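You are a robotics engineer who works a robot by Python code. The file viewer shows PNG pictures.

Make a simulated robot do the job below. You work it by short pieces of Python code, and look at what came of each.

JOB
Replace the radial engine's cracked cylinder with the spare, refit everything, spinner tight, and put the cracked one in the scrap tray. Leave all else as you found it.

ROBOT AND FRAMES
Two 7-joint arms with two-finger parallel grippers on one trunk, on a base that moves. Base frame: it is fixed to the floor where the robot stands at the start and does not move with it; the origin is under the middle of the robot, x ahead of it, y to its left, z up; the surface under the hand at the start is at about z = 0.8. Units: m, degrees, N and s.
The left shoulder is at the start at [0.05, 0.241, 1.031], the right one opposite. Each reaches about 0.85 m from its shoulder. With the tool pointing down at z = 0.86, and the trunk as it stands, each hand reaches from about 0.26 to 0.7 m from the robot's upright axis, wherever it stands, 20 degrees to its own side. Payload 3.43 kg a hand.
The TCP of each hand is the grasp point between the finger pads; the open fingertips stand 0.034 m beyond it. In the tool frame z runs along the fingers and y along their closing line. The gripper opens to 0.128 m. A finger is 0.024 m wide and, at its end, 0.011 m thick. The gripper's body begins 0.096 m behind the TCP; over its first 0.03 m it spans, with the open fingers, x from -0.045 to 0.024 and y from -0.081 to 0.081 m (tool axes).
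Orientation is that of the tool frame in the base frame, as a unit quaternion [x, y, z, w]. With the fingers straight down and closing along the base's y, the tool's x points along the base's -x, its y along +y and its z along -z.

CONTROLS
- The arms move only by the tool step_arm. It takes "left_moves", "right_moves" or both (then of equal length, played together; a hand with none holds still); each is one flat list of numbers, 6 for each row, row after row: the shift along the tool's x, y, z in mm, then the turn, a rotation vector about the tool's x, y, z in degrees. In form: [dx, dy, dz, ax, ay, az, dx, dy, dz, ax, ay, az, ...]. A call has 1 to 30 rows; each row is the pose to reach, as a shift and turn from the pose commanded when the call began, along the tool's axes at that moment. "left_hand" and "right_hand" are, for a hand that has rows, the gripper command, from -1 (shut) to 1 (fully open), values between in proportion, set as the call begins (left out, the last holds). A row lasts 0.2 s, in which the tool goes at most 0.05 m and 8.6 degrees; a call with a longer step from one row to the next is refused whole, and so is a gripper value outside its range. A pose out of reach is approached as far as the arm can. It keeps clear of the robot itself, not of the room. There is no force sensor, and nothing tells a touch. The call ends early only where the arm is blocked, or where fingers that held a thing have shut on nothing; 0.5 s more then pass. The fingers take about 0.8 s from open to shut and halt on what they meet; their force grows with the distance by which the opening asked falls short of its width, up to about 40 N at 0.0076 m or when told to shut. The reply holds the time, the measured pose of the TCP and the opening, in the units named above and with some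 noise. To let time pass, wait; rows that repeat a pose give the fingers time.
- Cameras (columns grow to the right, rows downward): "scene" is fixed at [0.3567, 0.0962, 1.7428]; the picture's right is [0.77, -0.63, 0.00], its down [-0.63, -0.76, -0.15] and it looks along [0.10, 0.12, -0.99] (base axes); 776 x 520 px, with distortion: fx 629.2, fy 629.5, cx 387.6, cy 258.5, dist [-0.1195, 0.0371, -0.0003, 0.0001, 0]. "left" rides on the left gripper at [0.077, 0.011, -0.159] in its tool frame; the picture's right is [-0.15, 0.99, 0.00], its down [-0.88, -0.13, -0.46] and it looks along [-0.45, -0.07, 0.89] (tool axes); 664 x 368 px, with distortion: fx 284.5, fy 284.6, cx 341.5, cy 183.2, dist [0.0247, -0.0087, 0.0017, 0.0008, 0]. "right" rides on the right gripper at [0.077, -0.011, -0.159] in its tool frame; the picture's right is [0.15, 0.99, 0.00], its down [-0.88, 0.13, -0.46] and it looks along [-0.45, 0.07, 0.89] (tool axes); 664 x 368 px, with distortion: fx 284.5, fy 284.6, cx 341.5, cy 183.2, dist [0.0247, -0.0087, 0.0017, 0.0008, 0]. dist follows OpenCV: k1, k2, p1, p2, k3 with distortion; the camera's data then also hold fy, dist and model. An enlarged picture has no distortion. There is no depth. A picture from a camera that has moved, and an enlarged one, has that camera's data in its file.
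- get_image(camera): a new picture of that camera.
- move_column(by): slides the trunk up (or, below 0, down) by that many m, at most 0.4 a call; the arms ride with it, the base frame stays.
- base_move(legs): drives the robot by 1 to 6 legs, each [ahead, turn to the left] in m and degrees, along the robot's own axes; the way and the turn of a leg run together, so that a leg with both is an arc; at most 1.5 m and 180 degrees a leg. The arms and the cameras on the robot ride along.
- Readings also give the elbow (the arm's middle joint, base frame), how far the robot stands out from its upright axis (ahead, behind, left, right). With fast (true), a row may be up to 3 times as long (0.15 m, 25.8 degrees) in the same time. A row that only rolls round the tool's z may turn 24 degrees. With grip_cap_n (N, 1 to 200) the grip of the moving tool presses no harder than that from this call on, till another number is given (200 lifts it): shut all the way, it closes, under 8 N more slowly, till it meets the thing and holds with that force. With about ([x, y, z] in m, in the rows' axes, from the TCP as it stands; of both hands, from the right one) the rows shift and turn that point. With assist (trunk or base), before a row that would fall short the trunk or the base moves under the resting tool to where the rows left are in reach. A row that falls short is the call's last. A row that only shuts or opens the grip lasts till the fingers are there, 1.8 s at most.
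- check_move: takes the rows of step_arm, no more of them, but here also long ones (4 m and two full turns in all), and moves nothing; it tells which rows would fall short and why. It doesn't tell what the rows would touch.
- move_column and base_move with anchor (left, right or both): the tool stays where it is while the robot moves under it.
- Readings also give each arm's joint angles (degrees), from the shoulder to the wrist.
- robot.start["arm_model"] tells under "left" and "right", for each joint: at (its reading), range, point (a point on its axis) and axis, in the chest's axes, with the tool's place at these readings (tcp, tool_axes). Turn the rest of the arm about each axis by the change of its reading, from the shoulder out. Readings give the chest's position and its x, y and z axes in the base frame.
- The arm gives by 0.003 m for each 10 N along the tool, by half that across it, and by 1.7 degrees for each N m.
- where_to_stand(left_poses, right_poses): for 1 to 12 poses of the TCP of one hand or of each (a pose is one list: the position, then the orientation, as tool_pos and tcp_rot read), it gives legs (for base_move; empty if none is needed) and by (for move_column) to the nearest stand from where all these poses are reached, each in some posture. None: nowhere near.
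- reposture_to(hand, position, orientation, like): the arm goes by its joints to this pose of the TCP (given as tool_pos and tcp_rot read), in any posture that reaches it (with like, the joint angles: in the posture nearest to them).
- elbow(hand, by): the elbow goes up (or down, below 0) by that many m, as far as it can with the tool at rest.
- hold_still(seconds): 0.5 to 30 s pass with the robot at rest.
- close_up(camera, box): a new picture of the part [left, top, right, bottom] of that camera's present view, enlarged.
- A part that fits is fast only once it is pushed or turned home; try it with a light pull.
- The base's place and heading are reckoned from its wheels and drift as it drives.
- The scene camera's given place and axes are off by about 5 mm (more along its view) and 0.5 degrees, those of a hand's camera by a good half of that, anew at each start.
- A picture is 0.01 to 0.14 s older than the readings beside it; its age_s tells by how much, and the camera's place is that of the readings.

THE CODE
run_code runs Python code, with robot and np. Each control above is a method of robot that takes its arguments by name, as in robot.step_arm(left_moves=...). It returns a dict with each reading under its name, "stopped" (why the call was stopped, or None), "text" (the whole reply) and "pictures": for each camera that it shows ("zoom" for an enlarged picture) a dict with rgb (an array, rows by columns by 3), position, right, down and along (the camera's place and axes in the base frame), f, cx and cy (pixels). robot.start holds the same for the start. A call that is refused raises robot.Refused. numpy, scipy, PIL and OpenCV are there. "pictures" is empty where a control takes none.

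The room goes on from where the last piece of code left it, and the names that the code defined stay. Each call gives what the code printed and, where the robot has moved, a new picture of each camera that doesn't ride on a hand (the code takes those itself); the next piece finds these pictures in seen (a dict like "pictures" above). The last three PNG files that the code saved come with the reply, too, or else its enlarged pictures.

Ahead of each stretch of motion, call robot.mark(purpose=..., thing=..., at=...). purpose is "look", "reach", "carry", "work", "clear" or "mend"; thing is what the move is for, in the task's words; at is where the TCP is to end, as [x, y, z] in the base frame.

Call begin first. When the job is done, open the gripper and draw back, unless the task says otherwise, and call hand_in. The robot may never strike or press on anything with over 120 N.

Request:
begin()

```text
The code runs in /workdir/runs/start0.
time_s: 0.0
left_tool_pos: [0.3712, 0.2346, 1.0784]
left_tcp_rot: [-0.001, 1.0, -0.001, 0.0]
left_width: 0.1279
left_joint angles: [130.2, 47.5, -88.6, 98.4, -56.1, 115.2, -120.8]
left_elbow: [0.22, 0.4571, 1.1765]
right_tool_pos: [0.4352, -0.0655, 0.9848]
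right_tcp_rot: [-0.001, 1.0, 0.0, 0.0]
right_width: 0.128
right_joint angles: [106.9, 20.1, -77.4, 88.6, -73.8, 108.2, -107.2]
right_elbow: [0.3359, -0.3299, 1.1207]
trunk travel left (down, up): [-0.202, 0.199]
robot x, y, heading: [0.0014, 0.0044, 0.5]
stands out: [0.481, 0.28, 0.519, 0.394]
chest position: [-0.0006, -0.0002, 1.0318]
chest axes: [[1.0, 0.0, 0.0], [0.0, 1.0, 0.0], [0.0, 0.0, 1.0]]
at 0 s; pictures: scene
```

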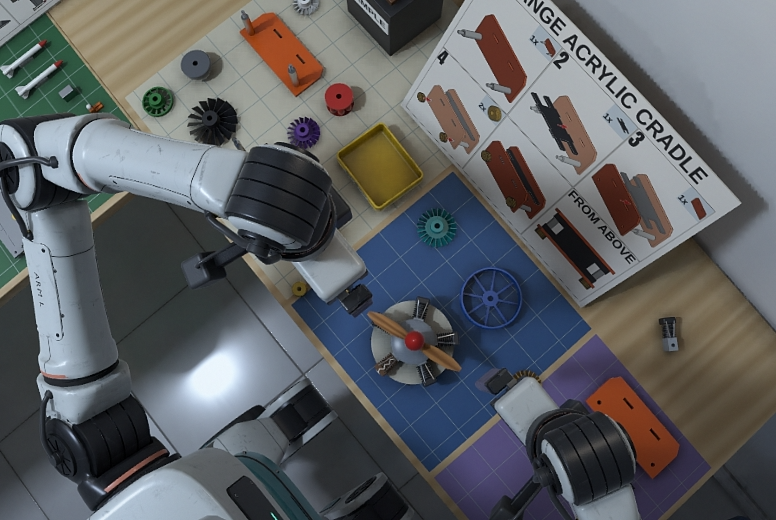

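```python
from PIL import Image
import json
print(robot.start.keys())
print(robot.start['arm_model'])
def save(p,n): Image.fromarray(np.asarray(p['rgb']).astype(np.uint8)).save(n)
r=robot.close_up(camera='scene',box=[350,280,480,400]); save(r['pictures']['zoom'],'a.png'); print(r['text'])
r=robot.get_image(camera='left'); save(r['pictures']['left'],'b.png'); print(r['text'])
r=robot.get_image(camera='right'); save(r['pictures']['right'],'c.png');print({k:v for k,v in r['pictures']['right'].items() if k!='rgb'})
```

```text
dict_keys(['stopped', 'text', 'time_s', 'left_tool_pos', 'left_tcp_rot', 'left_width', 'left_joint angles', 'left_elbow', 'right_tool_pos', 'right_tcp_rot', 'right_width', 'right_joint angles', 'right_elbow', 'trunk travel left (down, up)', 'robot x, y, heading', 'stands out', 'chest position', 'chest axes', 'pictures', 'arm_model'])
{'left': {'at': [130.23, 47.5, -88.57, 98.41, -56.13, 115.16, -120.83], 'range': [[-66.0, 170.0], [-23.0, 147.0], [-147.0, 147.0], [2.0, 144.0], [-164.0, 164.0], [-115.0, 115.0], [-172.0, 172.0]], 'point': [[0.05, 0.1767, 0.0], [0.05, 0.2411, 0.0], [0.098, 0.3097, 0.0406], [0.2208, 0.4562, 0.1452], [0.2773, 0.3943, 0.1961], [0.3722, 0.236, 0.283], [0.3723, 0.236, 0.228]], 'axis': [[0.0, -1.0, 0.0], [-0.6458, 0.0, 0.7635], [-0.5158, -0.7373, -0.4363], [0.6596, -0.0169, -0.7514], [-0.4654, 0.7759, -0.4259], [0.8577, 0.5142, -0.0003], [-0.0002, 0.0009, 1.0]], 'slides': [False, False, False, False, False, False, False], 'tcp': [0.3723, 0.2358, 0.047], 'tool_axes': [[-1.0, -0.0021, -0.0002], [-0.0021, 1.0, -0.0009], [0.0002, -0.0009, -1.0]]}, 'right': {'at': [106.91, 20.15, -77.42, 88.56, -73.77, 108.23, -107.16], 'range': [[-66.0, 170.0], [-23.0, 147.0], [-147.0, 147.0], [2.0, 144.0], [-164.0, 164.0], [-115.0, 115.0], [-172.0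, 172.0]], 'point': [[0.05, -0.1768, 0.0], [0.05, -0.2412, 0.0], [0.1335, -0.2732, 0.0254], [0.3336, -0.3296, 0.0908], [0.3784, -0.2498, 0.1261], [0.4357, -0.0647, 0.1899], [0.4357, -0.0647, 0.1349]], 'axis': [[0.0, -1.0, 0.0], [0.2908, 0.0, -0.9568], [0.8982, -0.3444, 0.273], [-0.3556, -0.2044, 0.912], [0.2807, 0.9074, 0.3129], [-0.9553, 0.2955, 0.0003], [-0.0002, 0.0001, -1.0]], 'slides': [False, False, False, False, False, False, False], 'tcp': [0.4356, -0.0647, -0.0461], 'tool_axes': [[-1.0, 0.0005, 0.0002], [0.0005, 1.0, 0.0001], [-0.0002, 0.0001, -1.0]]}}
4.29 times; it has an f, cx and cy of its own
taken
{'position': array([ 0.3585, -0.0757,  1.1451]), 'right': array([-1.474e-01,  9.891e-01,  3.000e-04]), 'down': array([0.8807, 0.1311, 0.4551]), 'along': array([ 0.4501,  0.0673, -0.8904]), 'f': 284.5, 'cx': 341.5, 'cy': 183.2, 'fy': 284.6, 'dist': array([ 0.0247, -0.0087,  0.0017,  0.0008,  0.    ]), 'model': 'radial', 'age_s': 0.034}
at 0 s; pictures: a.png, b.png, c.png
```

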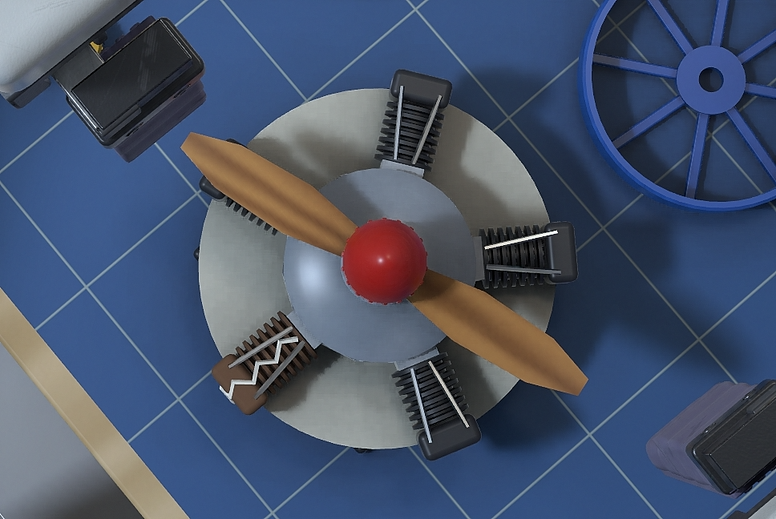

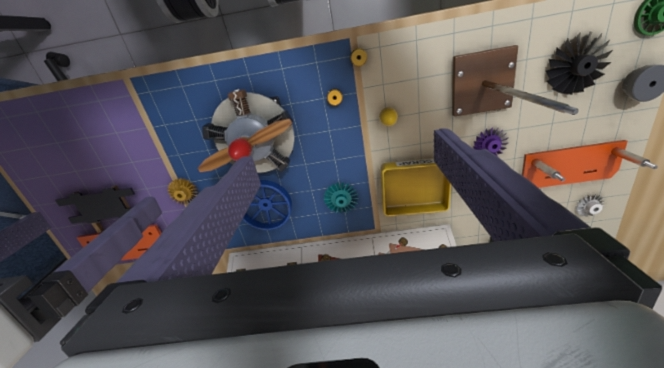

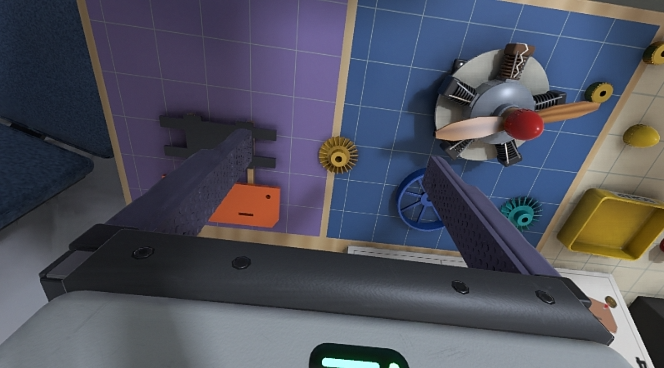

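```python
r=robot.close_up(camera='right',box=[420,30,620,180]); zr=r['pictures']['zoom']; save(zr,'a.png'); print(r['text'])
r=robot.close_up(camera='left',box=[180,75,310,185]); zl=r['pictures']['zoom']; save(zl,'b.png'); print(r['text'])
r=robot.close_up(camera='scene',box=[630,300,710,370]); zs=r['pictures']['zoom']; save(zs,'c.png'); print(r['text'])
print({k:v for k,v in zs.items() if k!='rgb'})
```

```text
2.48 times; it has an f, cx and cy of its own
3.37 times; it has an f, cx and cy of its own
7.10 times; it has an f, cx and cy of its own
{'position': array([0.3567, 0.0962, 1.7428]), 'right': array([ 0.7741, -0.6331,  0.    ]), 'down': array([-0.6255, -0.7649, -0.154 ]), 'along': array([ 0.0975,  0.1192, -0.9881]), 'f': 4465.0, 'cx': -1671.8, 'cy': -299.9, 'age_s': 0.053}
at 0 s; pictures: a.png, b.png, c.png
```

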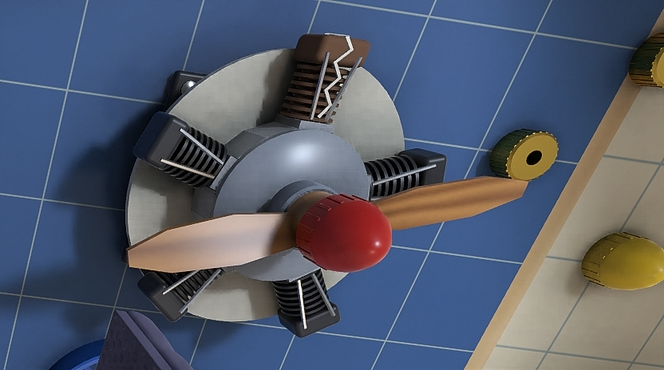

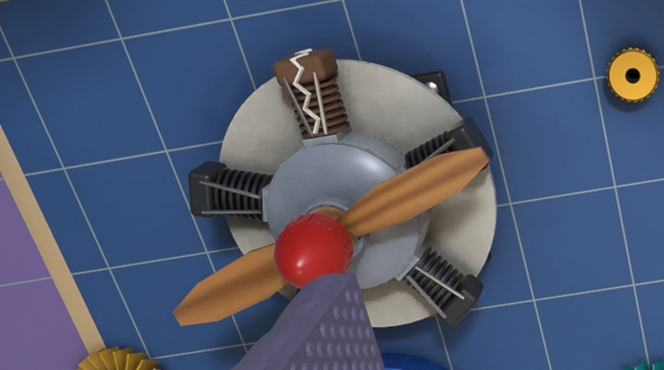

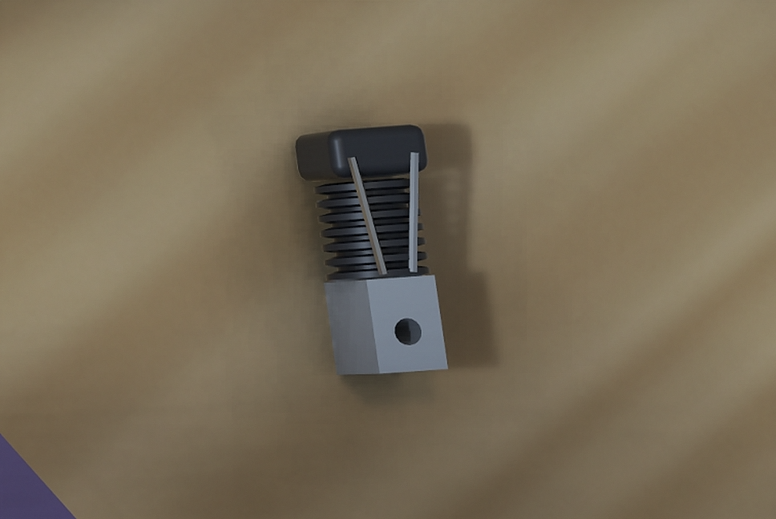

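```python
r=robot.close_up(camera='left',box=[360,140,480,230]); z=r['pictures']['zoom']; Image.fromarray(z['rgb'][::-1,::-1]).save('a.png')
r=robot.close_up(camera='scene',box=[130,0,470,230]); z=r['pictures']['zoom']; save(z,'b.png')
r=robot.close_up(camera='scene',box=[400,0,776,320]); z=r['pictures']['zoom']; save(z,'c.png')
```

```text
at 0 s; pictures: a.png, b.png, c.png
```

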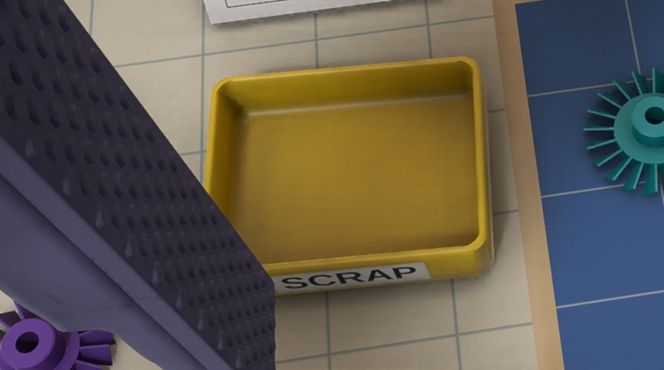

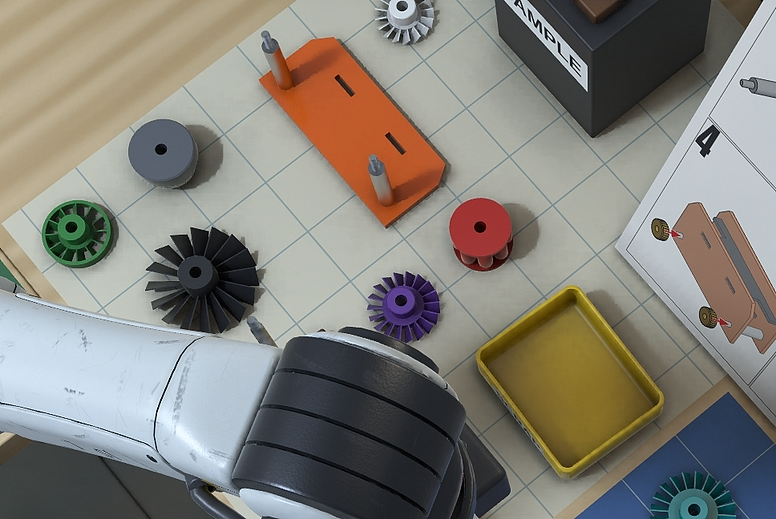

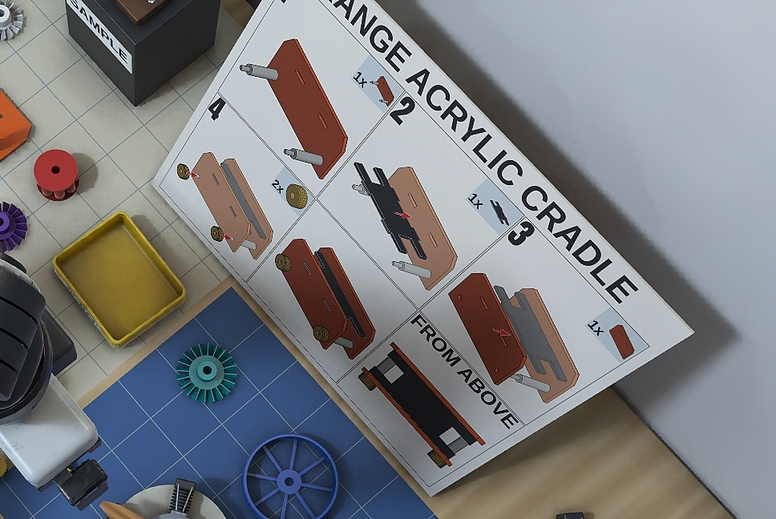

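```python
import cv2
from scipy.spatial.transform import Rotation as Rot
def ray(p,u,v):
    fx=p['f']; fy=p.get('fy',fx)
    if 'dist' in p and p['dist'] is not None:
        K=np.array([[fx,0,p['cx']],[0,fy,p['cy']],[0,0,1]])
        x,y=cv2.undistortPoints(np.array([[[u,v]]],float),K,np.array(p['dist'],float))[0,0]
    else: x=(u-p['cx'])/fx; y=(v-p['cy'])/fy
    d=x*np.array(p['right'])+y*np.array(p['down'])+np.array(p['along'])
    return np.array(p['position'],float),d/np.linalg.norm(d)
def onz(p,u,v,z):
    o,d=ray(p,u,v); return o+d*(z-o[2])/d[2]
def tri(obs):
    A=np.zeros((3,3));b=np.zeros(3);R=[]
    for p,u,v in obs:
        o,d=ray(p,u,v);M=np.eye(3)-np.outer(d,d);A+=M;b+=M@o;R.append((o,M))
    X=np.linalg.solve(A,b)
    return X,[round(float(np.linalg.norm(M@(X-o))*1000),1) for o,M in R]
def proj(p,X):
    X=np.atleast_2d(X)-np.array(p['position'])
    c=np.stack([X@p['right'],X@p['down'],X@p['along']],1)
    fx=p['f']; fy=p.get('fy',fx)
    K=np.array([[fx,0,p['cx']],[0,fy,p['cy']],[0,0,1]])
    d=np.array(p['dist'],float) if p.get('dist') is not None else np.zeros(5)
    return cv2.projectPoints(c,np.zeros(3),np.zeros(3),K,d)[0][:,0]
def cu(cam,box): return robot.close_up(camera=cam,box=[int(b) for b in box])['pictures']['zoom']
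np.set_printoptions(precision=4,suppress=True)
ze=cu('scene',[350,280,480,400])
for n,o in dict(
 tipR=[(ze,584,386),(zr,127,258),(zl,177,319)],
 tipL=[(ze,186,140),(zr,526,188),(zl,487,155)],
 crackend=[(ze,297,340),(zr,319,117),(zl,314,134)],
 nut=[(zr,535,157),(zl,633,75)],
 ).items(): print(n,tri(o))
sc0=robot.start['pictures']['scene']
L0=robot.get_image(camera='left')['pictures']['left'];R0=robot.get_image(camera='right')['pictures']['right']
print('teal',tri([(sc0,437,227),(L0,341,200),(R0,523,213)]))
print('spin',tri([(ze,384,261),(zr,345,233),(zl,314,250)]))
z1=cu('right',[470,85,560,150]);save(z1,'a.png')
z2=cu('scene',[385,315,445,365]);save(z2,'b.png')
z3=cu('left',[210,115,280,175]);save(z3,'c.png')
```

```text
tipR (array([0.4267, 0.0245, 0.8782]), [6.8, 1.9, 5.2])
tipL (array([0.3786, 0.1651, 0.877 ]), [7.6, 1.7, 6.2])
crackend (array([0.3666, 0.0929, 0.8503]), [7.5, 2.6, 5.2])
nut (array([0.3725, 0.2264, 0.807 ]), [0.7, 0.7])
teal (array([0.5394, 0.2047, 0.8108]), [6.5, 8.0, 3.1])
spin (array([0.4021, 0.095 , 0.8918]), [7.0, 2.1, 5.3])
at 0 s; pictures: a.png, b.png, c.png
```

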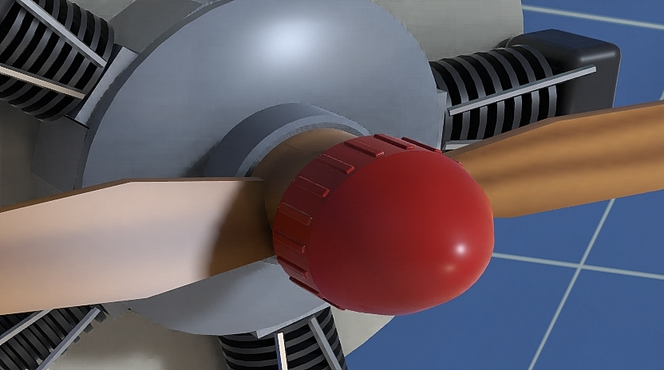

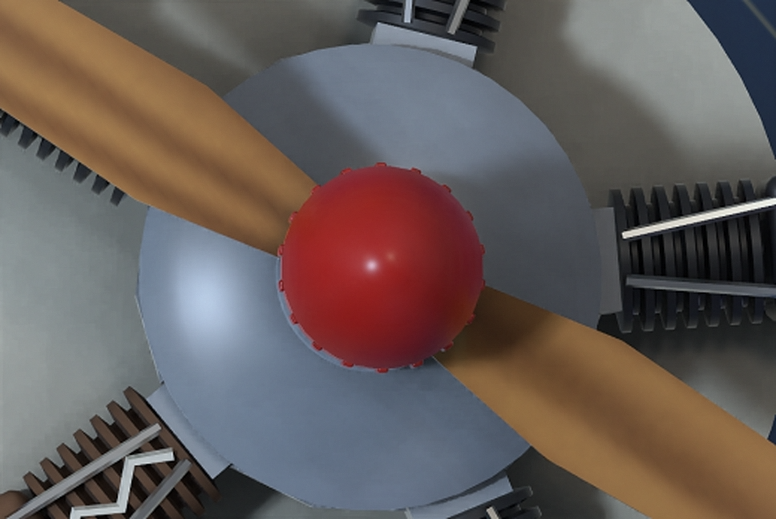

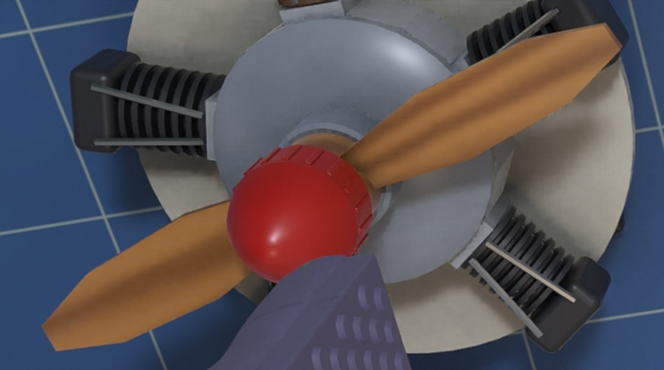

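```python
def ortho(p,z,x0,x1,y0,y1,res):
    xs=np.arange(x1,x0,-res);ys=np.arange(y1,y0,-res)
    X,Y=np.meshgrid(xs,ys,indexing='ij')
    P=np.stack([X.ravel(),Y.ravel(),np.full(X.size,z)],1)
    uv=projf(p,P).reshape(X.shape+(2,)).astype(np.float32)
    return cv2.remap(np.ascontiguousarray(p['rgb']).astype(np.uint8),uv[...,0],uv[...,1],cv2.INTER_CUBIC)
def projf(p,X):
    X=np.atleast_2d(X)-np.array(p['position'])
    zc=X@p['along'];x=X@p['right']/zc;y=X@p['down']/zc
    fx=p['f']; fy=p.get('fy',fx)
    if p.get('dist') is not None:
        k1,k2,p1,p2,k3=p['dist'];r2=x*x+y*y;s=1+k1*r2+k2*r2**2+k3*r2**3
        bad=r2>2.5
        x,y=x*s+2*p1*x*y+p2*(r2+2*x*x),y*s+p1*(r2+2*y*y)+2*p2*x*y
        x[bad]=100
    return np.stack([x*fx+p['cx'],y*fy+p['cy']],1)
ims=[ortho(p,0.801,0.25,0.75,-0.3,0.45,0.00075) for p in (sc0,L0,R0)]
for i,n in zip(ims,'abc'): Image.fromarray(i).save(n+'.png')
r=robot.get_image(camera='right');print(r.keys())
print([robot.get_image(camera='right')['pictures']['right']['position'] for i in range(4)])
```

```text
dict_keys(['stopped', 'text', 'taken', 'pictures'])
[array([ 0.3585, -0.0757,  1.1451]), array([ 0.3585, -0.0757,  1.1451]), array([ 0.3585, -0.0757,  1.1451]), array([ 0.3585, -0.0757,  1.1451])]
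at 0 s; pictures: a.png, b.png, c.png
```

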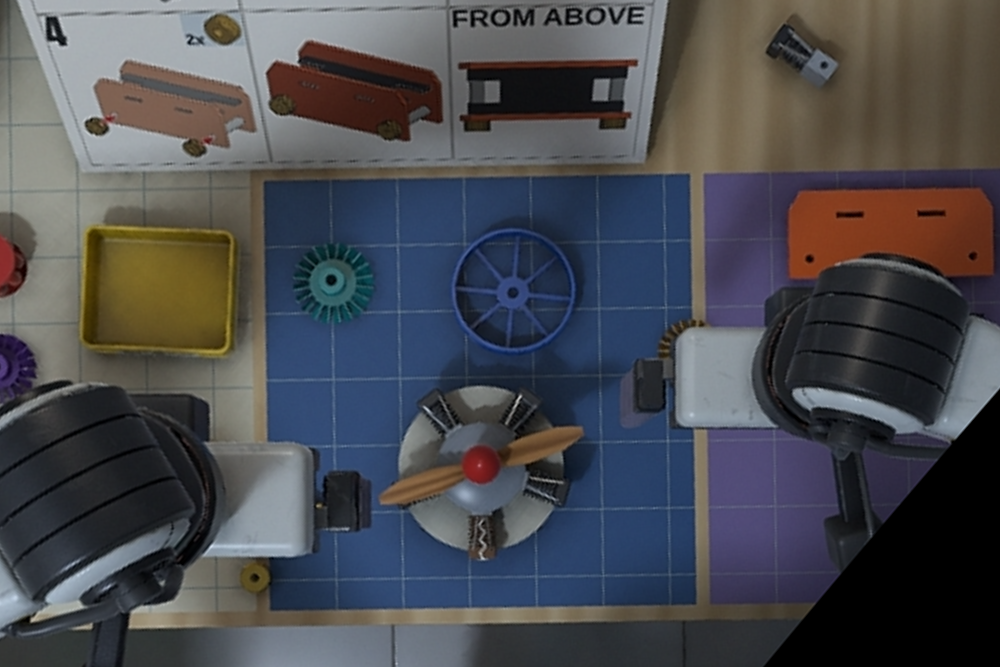

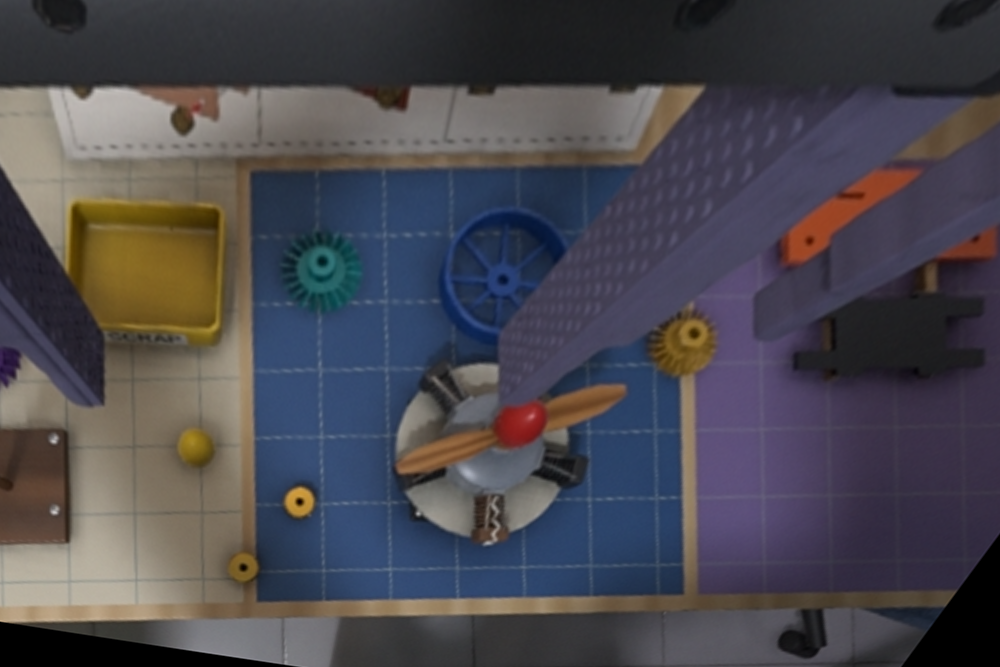

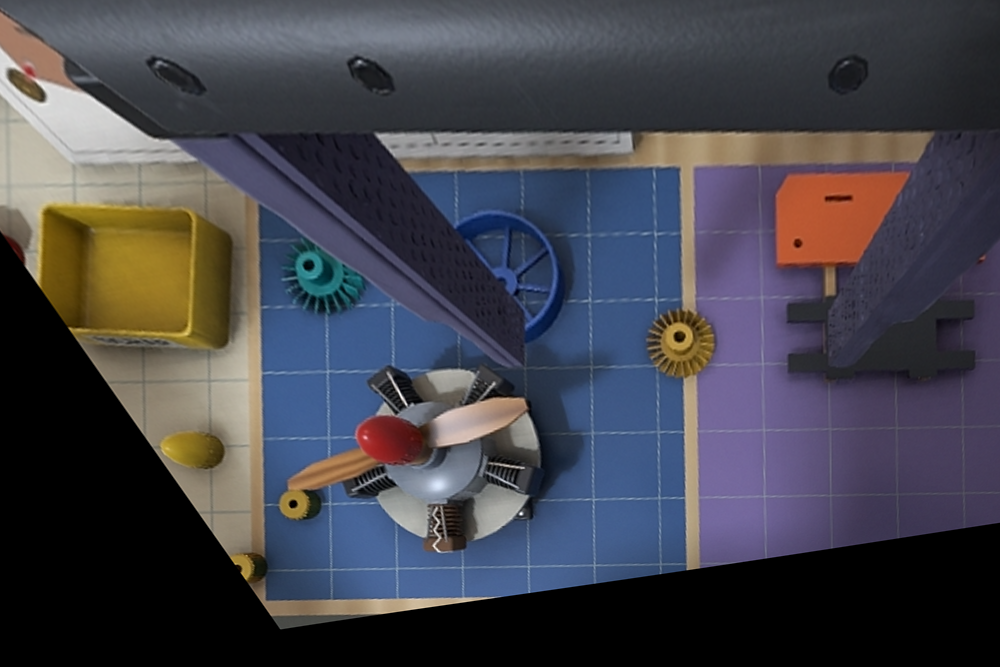

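```python
import time
from scipy.optimize import least_squares
from scipy.ndimage import map_coordinates, gaussian_filter
def T_(R,t):
    T=np.eye(4);T[:3,:3]=R;T[:3,3]=t;return T
def se(v): return T_(Rot.from_rotvec(v[3:]).as_matrix(),v[:3])
def unse(T): return np.r_[T[:3,3],Rot.from_matrix(T[:3,:3]).as_rotvec()]
inv=np.linalg.inv
def camT(p):
    R=np.stack([p['right'],p['down'],p['along']],1);U,_,V=np.linalg.svd(R);return T_(U@V,p['position'])
def withT(p,T):
    q=dict(p);q['position']=T[:3,3].copy();q['right']=T[:3,0].copy();q['down']=T[:3,1].copy();q['along']=T[:3,2].copy();return q
def ap(T,X): return np.asarray(X)@T[:3,:3].T+T[:3,3]
MAT=T_(Rot.from_euler('z',0.75,degrees=True).as_matrix(),[0.6215,0.259,0.800])
gp=[];gn=[]
for k in range(1,7):
    for s in np.arange(0.008,0.313,0.0042):
        if abs((s+0.025)%0.05-0.025)<0.006: continue
        gp.append([-0.05*k,-s,0]);gn.append([1,0,0]);gp.append([-s,-0.05*k,0]);gn.append([0,1,0])
gp=np.array(gp);gn=np.array(gn,float)
def gridobs(p,Tc,w):
    q=withT(p,Tc);im=p['rgb'].astype(float);H,W=im.shape[:2]
    ts=np.linspace(-w,w,81);gt=gn[:,[1,0,2]]
    prof=0
    ok=np.ones(len(gp),bool)
    for a in (-0.0015,-0.00075,0,0.00075,0.0015):
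        P=gp[:,None]+ts[None,:,None]*gn[:,None]+a*gt[:,None]
        uv=projf(q,P.reshape(-1,3))
        ok&=((uv[:,0]>1)&(uv[:,0]<W-2)&(uv[:,1]>1)&(uv[:,1]<H-2)).reshape(len(gp),-1).all(1)
        prof=prof+np.stack([map_coordinates(im[...,c],[uv[:,1],uv[:,0]],order=1) for c in range(3)],1).reshape(len(gp),-1,3)/5
    out=[]
    for i in np.where(ok)[0]:
        pr=prof[i];m=np.median(pr,0)
        if not(m[2]>1.45*m[0] and m[1]>1.15*m[0] and m[2]>1.15*m[1] and m[2]<2.1*m[1]): continue
        g=pr[:,0]+pr[:,1];b=np.median(g);j=g.argmax();h=g[j]-b
        if h<14 or j<8 or j>72: continue
        if abs(g[:4].mean()-g[-4:].mean())>0.35*h or b-g.min()>0.6*h: continue
        wt=np.clip(g-b-0.4*h,0,None);idx=np.where(wt>0)[0]
        if idx[-1]-idx[0]+1!=len(idx) or (ts[idx[-1]]-ts[idx[0]])>0.003: continue
        t=(wt*ts).sum()/wt.sum()
        X=ap(inv(Tc),gp[i]+t*gn[i]);out.append(np.r_[X/X[2],i])
    return np.array(out).reshape(-1,4)
def gridres(Tc,O):
    i=O[:,3].astype(int);d=O[:,:3]@Tc[:3,:3].T;o=Tc[:3,3]
    X=o+d*(-o[2]/d[:,2:3]);return ((X-gp[i])*gn[i]).sum(1)
def gridfit(ps,Tc=None,ws=(0.014,0.005,0.003,0.003)):
    if Tc is None: Tc=inv(MAT)@camT(ps[0])
    T0=Tc
    for w in ws:
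        O=np.vstack([gridobs(p,Tc,w) for p in ps])
        s=least_squares(lambda v:np.r_[gridres(T0@se(v),O)*1000,v[:3]*5,v[3:]*3],unse(inv(T0)@Tc),loss='cauchy',f_scale=max(0.1,(w-0.003)*200))
        Tc=T0@se(s.x)
    r=gridres(Tc,O)*1000
    print('grid n',len(O),'med',np.median(abs(r)).round(3),'d',(s.x[:3]*1000).round(1),np.degrees(s.x[3:]).round(2))
    return Tc,O[abs(r)<0.5]
t=time.time()
pr=[cu('right',[340,0,664,180]),cu('right',[320,90,644,270])]
pl=[cu('left',[120,30,390,180]),cu('left',[120,110,390,260])]
ps=[cu('scene',[290,165,595,370]),cu('scene',[290,280,595,484])]
print(time.time()-t)
Tr0,Or0=gridfit(pr);Tl0,Ol0=gridfit(pl);Ts0,Os0=gridfit(ps)
for T,O in((Tr0,Or0),(Tl0,Ol0),(Ts0,Os0)):
    r=gridres(T,O)*1000;i=O[:,3].astype(int)
    print((MAT@T)[:3,3],[[round(float(np.mean(r[m])),2) if (m:=(gn[i,a]==1)&(abs(gp[i,a]+.05*k)<1e-6)).any() else None for k in range(1,7)] for a in (0,1)])
```

```text
5.201056718826294
grid n 527 med 0.641 d [-0. -0. -0.] [ 0. -0.  0.]
grid n 289 med 1.633 d [-0. -0. -0.] [ 0. -0. -0.]
grid n 5 med 0.939 d [ 0. -0. -0.] [ 0.  0. -0.]
[ 0.3585 -0.0757  1.1451] [[0.32, -0.01, -0.15, 0.01, 0.38, None], [None, None, -0.09, 0.01, 0.19, 0.33]]
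[0.2967 0.2481 1.2388] [[None, None, None, None, None, None], [None, None, None, None, None, None]]
[0.3567 0.0962 1.7428] [[None, None, None, None, None, None], [None, None, None, None, None, None]]
at 0 s; pictures: 025_zoom.png, 026_zoom.png, 027_zoom.png
```

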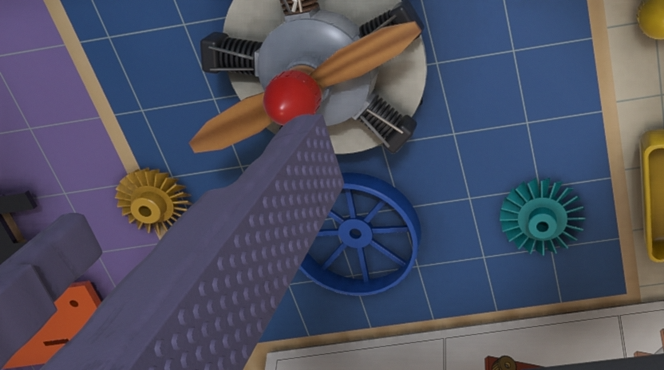

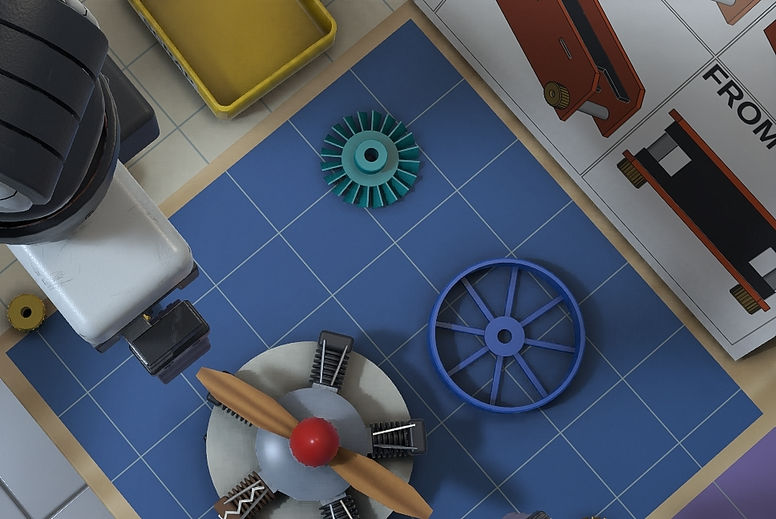

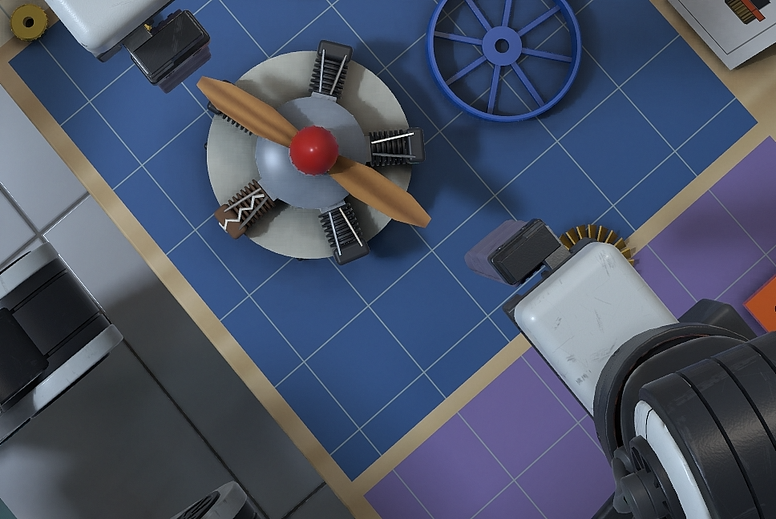

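```python
def lsq(f,x0,**k):
    x0=np.array(x0,float);s=least_squares(lambda d:f(x0+d),np.zeros(len(x0)),**k);s.x=s.x+x0;return s
def gridfit(ps,Tc=None,ws=(0.016,0.005,0.003,0.003)):
    if Tc is None: Tc=inv(MAT)@camT(ps[0])
    T0=Tc
    for w in ws:
        O=np.vstack([gridobs(p,Tc,w) for p in ps])
        s=lsq(lambda v:np.r_[gridres(T0@se(v),O)*1000,v[:3]*5,v[3:]*3],unse(inv(T0)@Tc),loss='cauchy',f_scale=max(0.1,(w-0.003)*200),x_scale=0.01)
        Tc=T0@se(s.x)
    r=gridres(Tc,O)*1000
    print('grid n',len(O),'med',np.median(abs(r)).round(3),'d',(s.x[:3]*1000).round(1),np.degrees(s.x[3:]).round(2))
    return Tc,O[abs(r)<0.5]
Tr0,Or0=gridfit(pr);Tl0,Ol0=gridfit(pl);Ts0,Os0=gridfit(ps)
for T,O in((Tr0,Or0),(Tl0,Ol0),(Ts0,Os0)):
    r=gridres(T,O)*1000;i=O[:,3].astype(int)
    print((MAT@T)[:3,3],[[round(float(np.mean(r[m])),2) if (m:=(gn[i,a]==1)&(abs(gp[i,a]+.05*k)<1e-6)).any() else None for k in range(1,7)] for a in (0,1)])
```

```text
grid n 520 med 0.028 d [-1.7 -0.2 -1.9] [0.09 0.14 0.29]
grid n 540 med 0.014 d [-2.9 -1.   2.2] [ 0.01 -0.11  0.2 ]
grid n 669 med 0.032 d [ 4.7 -5.6  1.8] [ 0.23 -0.26  0.15]
[ 0.3577 -0.0775  1.1466] [[0.02, 0.03, -0.04, -0.01, -0.01, 0.01], [0.01, -0.0, -0.02, -0.02, -0.0, 0.01]]
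[0.2964 0.2452 1.2364] [[0.0, 0.01, -0.02, -0.0, 0.0, 0.0], [-0.0, 0.0, 0.0, 0.0, -0.01, 0.0]]
[0.364  0.0977 1.7419] [[0.01, 0.03, 0.01, -0.0, 0.0, -0.03], [-0.03, -0.02, -0.02, -0.01, 0.01, 0.04]]
at 0 s; pictures: none, as the robot has not moved
```

```python
S=lambda p:withT(p,MAT@Ts0);Rr=lambda p:withT(p,MAT@Tr0);Ll=lambda p:withT(p,MAT@Tl0)
for n,o in dict(
 tipR=[(S(ze),584,386),(Rr(zr),127,258),(Ll(zl),177,319)],
 tipL=[(S(ze),186,140),(Rr(zr),526,188),(Ll(zl),487,155)],
 crackend=[(S(ze),297,340),(Rr(zr),319,117),(Ll(zl),314,134)],
 nut=[(Rr(zr),535,157),(Ll(zl),633,75)],
 spin=[(S(z2),382,267),(Rr(zr),345,233),(Ll(zl),314,250)],
 ).items(): print(n,tri(o))
print(onz(S(z2),382,267.5,0.888),onz(S(z2),371,277,0.85),onz(S(ze),377,268,0.82))
def circ(c,r,z,n=72):
    a=np.linspace(0,2*np.pi,n);return np.stack([c[0]+r*np.cos(a),c[1]+r*np.sin(a),np.full(n,z)],1)
def draw(p,curves,name=None,sc=2):
    im=cv2.resize(np.ascontiguousarray(p['rgb']).astype(np.uint8),None,fx=sc,fy=sc,interpolation=cv2.INTER_CUBIC)
    cols=[(0,255,0),(255,255,0),(0,255,255),(255,0,255),(255,128,0),(255,255,255)]
    for k,c in enumerate(curves):
        uv=(projf(p,np.array(c,float))+0.5)*sc-0.5
        cv2.polylines(im,[np.round(uv*16).astype(np.int32)],False,cols[k%6],1,cv2.LINE_AA,4)
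    if name: Image.fromarray(im).save(name)
    return im
C=onz(S(z2),382,267.5,0.888)[:2]
cv=[circ(C,.0133,.882),circ(C,.0133,.891),circ(C,.0315,.85),circ(C,.0315,.83),circ(C,.014,.868),circ(C,.06,.82),[[*C,.8],[*C,.915]]]
draw(Rr(zr),cv,'a.png');draw(Rr(z1),cv,'b.png');draw(Ll(z3),cv,'c.png');
```

```text
tipR (array([0.428 , 0.0263, 0.8774]), [0.3, 0.4, 0.1])
tipL (array([0.3801, 0.167 , 0.8779]), [0.9, 0.6, 0.9])
crackend (array([0.3678, 0.0949, 0.8512]), [0.4, 0.1, 0.5])
nut (array([0.3713, 0.2236, 0.8122]), [0.1, 0.1])
spin (array([0.4034, 0.0969, 0.8919]), [0.9, 0.5, 0.5])
[0.4041 0.096  0.888 ] [0.4039 0.0959 0.85  ] [0.4039 0.0959 0.82  ]
at 0 s; pictures: a.png, b.png, c.png
```

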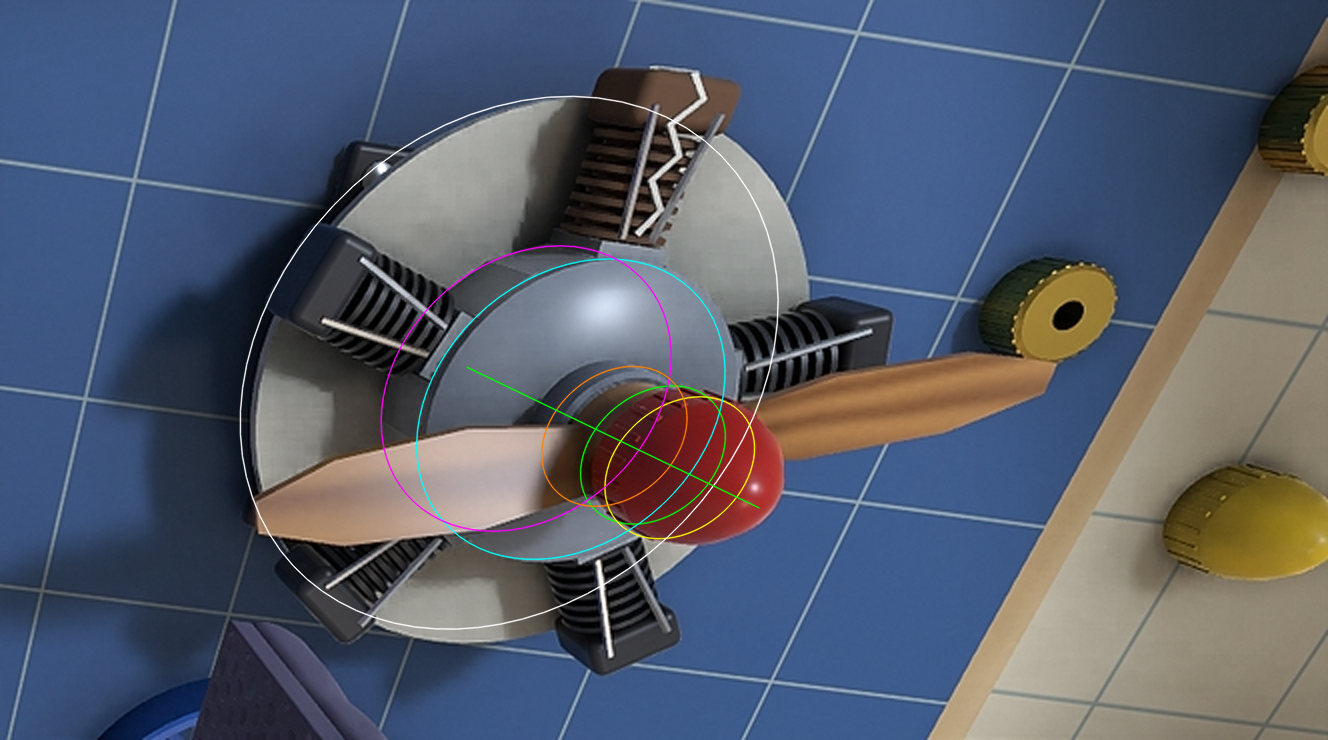

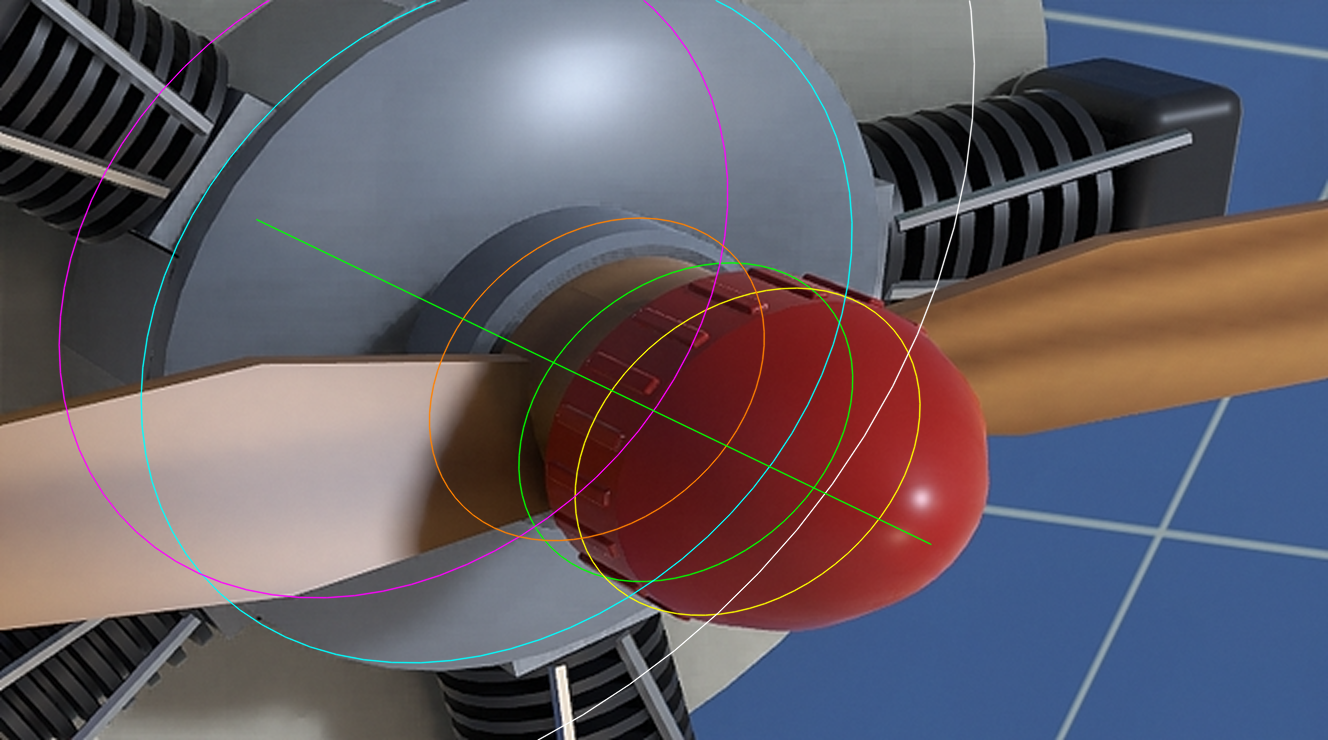

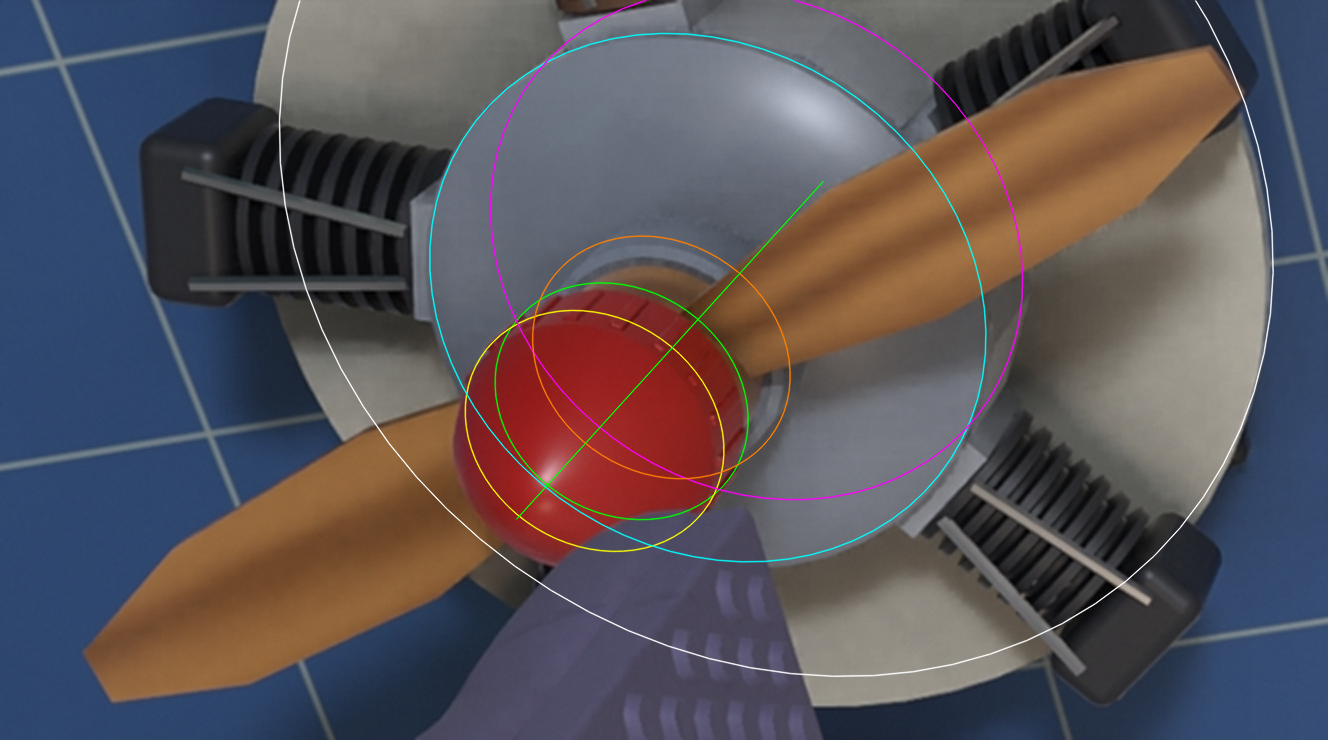

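```python
C=np.array([0.4039,0.0959])
def zatr(p,u,v,r,c=None):
    c=C if c is None else c
    o,d=ray(p,u,v);a=d[:2]@d[:2];b=2*d[:2]@(o[:2]-c);cc=(o[:2]-c)@(o[:2]-c)-r*r
    D=b*b-4*a*cc
    if D<0: return None
    return [round(o[2]+d[2]*(-b+s*np.sqrt(D))/2/a,4) for s in(-1,1)]
q=Rr(z1)
for n,u,v,r in [('rib bot',297,179,.0133),('rib top',327,192,.0133),('hub bot',252,168,.012),('collar top',236,163,.0145),('collar bot',211,155,.0145),('cover top',108,108,.0315),('cover bot',100,102,.0315),('case bot',36,130,.0315)]:
    print(n,zatr(q,u,v,r))
print('disk',zatr(Rr(zr),404,145,.061),zatr(Rr(zr),127,215,.061))
print(np.linalg.norm(onz(S(ze),199,268,.826)[:2]-C), np.linalg.norm(onz(S(z2),139,277,.852)[:2]-C),np.linalg.norm(onz(S(z2),276,277,.87)[:2]-C),np.linalg.norm(onz(S(z2),281,267,.89)[:2]-C))
f1=cu('right',[205,110,295,180]);f2=cu('right',[400,140,490,210]);save(f1,'a.png');save(f2,'b.png')
z4=cu('right',[480,35,560,100]);save(z4,'c.png')
for n,u,v in [('hole',408,331),('c1',367,280),('c2',435,276),('c3',447,369),('c4',379,373),('h1',335,130),('h2',424,125)]: print(n,onz(S(zs),u,v,0.82))
print(onz(S(zs),326,281,0.8),onz(S(zs),337,374,0.8))
```

```text
rib bot [np.float64(0.8868), np.float64(0.8455)]
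rib top [np.float64(0.8955), np.float64(0.8557)]
hub bot [np.float64(0.8721), np.float64(0.8327)]
collar top [np.float64(0.8712), np.float64(0.8228)]
collar bot [np.float64(0.863), np.float64(0.8133)]
cover top [np.float64(0.8546), np.float64(0.7305)]
cover bot [np.float64(0.8508), np.float64(0.725)]
case bot [np.float64(0.8309), np.float64(0.7091)]
disk [np.float64(0.9715), np.float64(0.8292)] [np.float64(0.8351), np.float64(0.622)]
0.060149857726877455 0.03166964412527377 0.01341420740062791 0.0131766936373783
hole [ 0.6991 -0.1556  0.82  ]
c1 [ 0.6998 -0.1428  0.82  ]
c2 [ 0.711 -0.151  0.82 ]
c3 [ 0.6999 -0.1662  0.82  ]
c4 [ 0.6887 -0.1581  0.82  ]
h1 [ 0.7158 -0.1164  0.82  ]
h2 [ 0.7306 -0.1273  0.82  ]
[ 0.7003 -0.1428  0.8   ] [ 0.6888 -0.1582  0.8   ]
at 0 s; pictures: a.png, b.png, c.png
```

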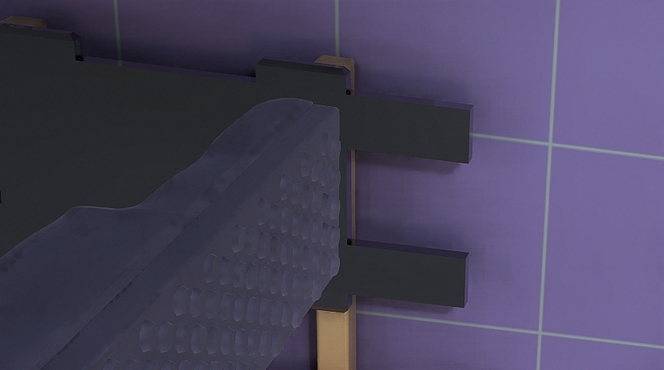

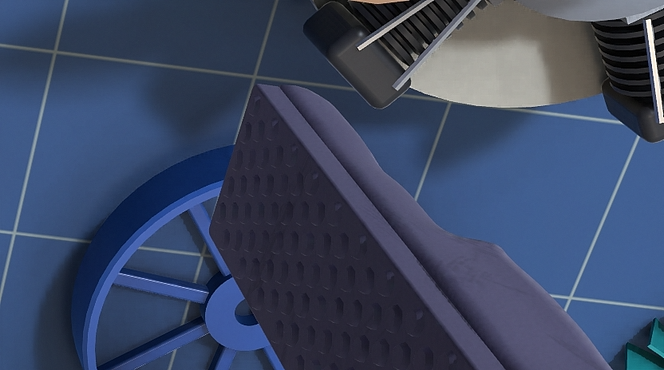

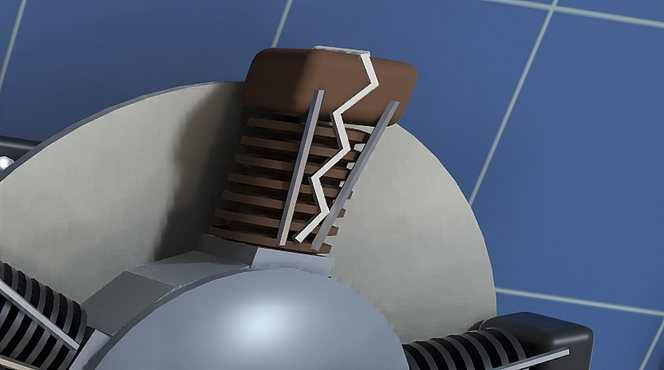

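```python
D0=np.diag([-1.,1,-1])
def Rd(yaw): return Rot.from_euler('z',yaw,degrees=True).as_matrix()@D0
def pose(p,yaw): return list(map(float,p))+list(map(float,Rot.from_matrix(Rd(yaw)).as_quat()))
Lp=[pose([*C,.921],0),pose([*C,.98],0)]
Rp=[pose([*C,.907],-71),pose([*C,.96],-71),pose([.352,.095,.867],0),pose([.712,-.137,.837],-126),pose([.712,-.137,.90],-126)]
print(robot.where_to_stand(left_poses=Lp,right_poses=Rp)['text'])
print(robot.where_to_stand(left_poses=Lp,right_poses=Rp+[pose([.535,.32,.842],0),pose([.535,.32,.9],0)])['text'])
save(cu('scene',[0,190,490,520]),'a.png');save(cu('left',[0,0,400,120]),'b.png')
def toolT(r,h): return T_(Rot.from_quat(r[h+'_tcp_rot']).as_matrix(),r[h+'_tool_pos'])
Tt=toolT(robot.start,'right')
print(inv(Tt)@camT(R0)); print(inv(toolT(robot.start,'left'))@camT(L0))
for p,u,v in[(f1,338,108),(f1,338,265),(f2,256,84),(f2,209,230)]: print(onz(withT(p,inv(Tt)@camT(R0)),u,v,0.034))
print(robot.start['right_tcp_rot'],robot.start['right_tool_pos'])
```

```text
legs: [[0.0, 45.0], [0.1061, 0.0], [0.0, -15.0]]
by: 0.1
legs: [[0.0, 45.0], [0.1061, 0.0], [0.0, -15.0]]
by: 0.1
[[ 0.1454 -0.881  -0.4502  0.0767]
 [ 0.9894  0.1293  0.0664 -0.01  ]
 [-0.0003 -0.4551  0.8904 -0.1603]
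 [ 0.      0.      0.      1.    ]]
[[-0.1477 -0.8804 -0.4507  0.0745]
 [ 0.989  -0.1322 -0.0659  0.0133]
 [-0.0016 -0.4555  0.8903 -0.1604]
 [ 0.      0.      0.      1.    ]]
[ 0.0103 -0.064   0.034 ]
[-0.0123 -0.064   0.034 ]
[0.01   0.0653 0.034 ]
[-0.0129  0.065   0.034 ]
[-0.001, 1.0, 0.0, 0.0] [0.4352, -0.0655, 0.9848]
at 0 s; pictures: scene, a.png, b.png
```

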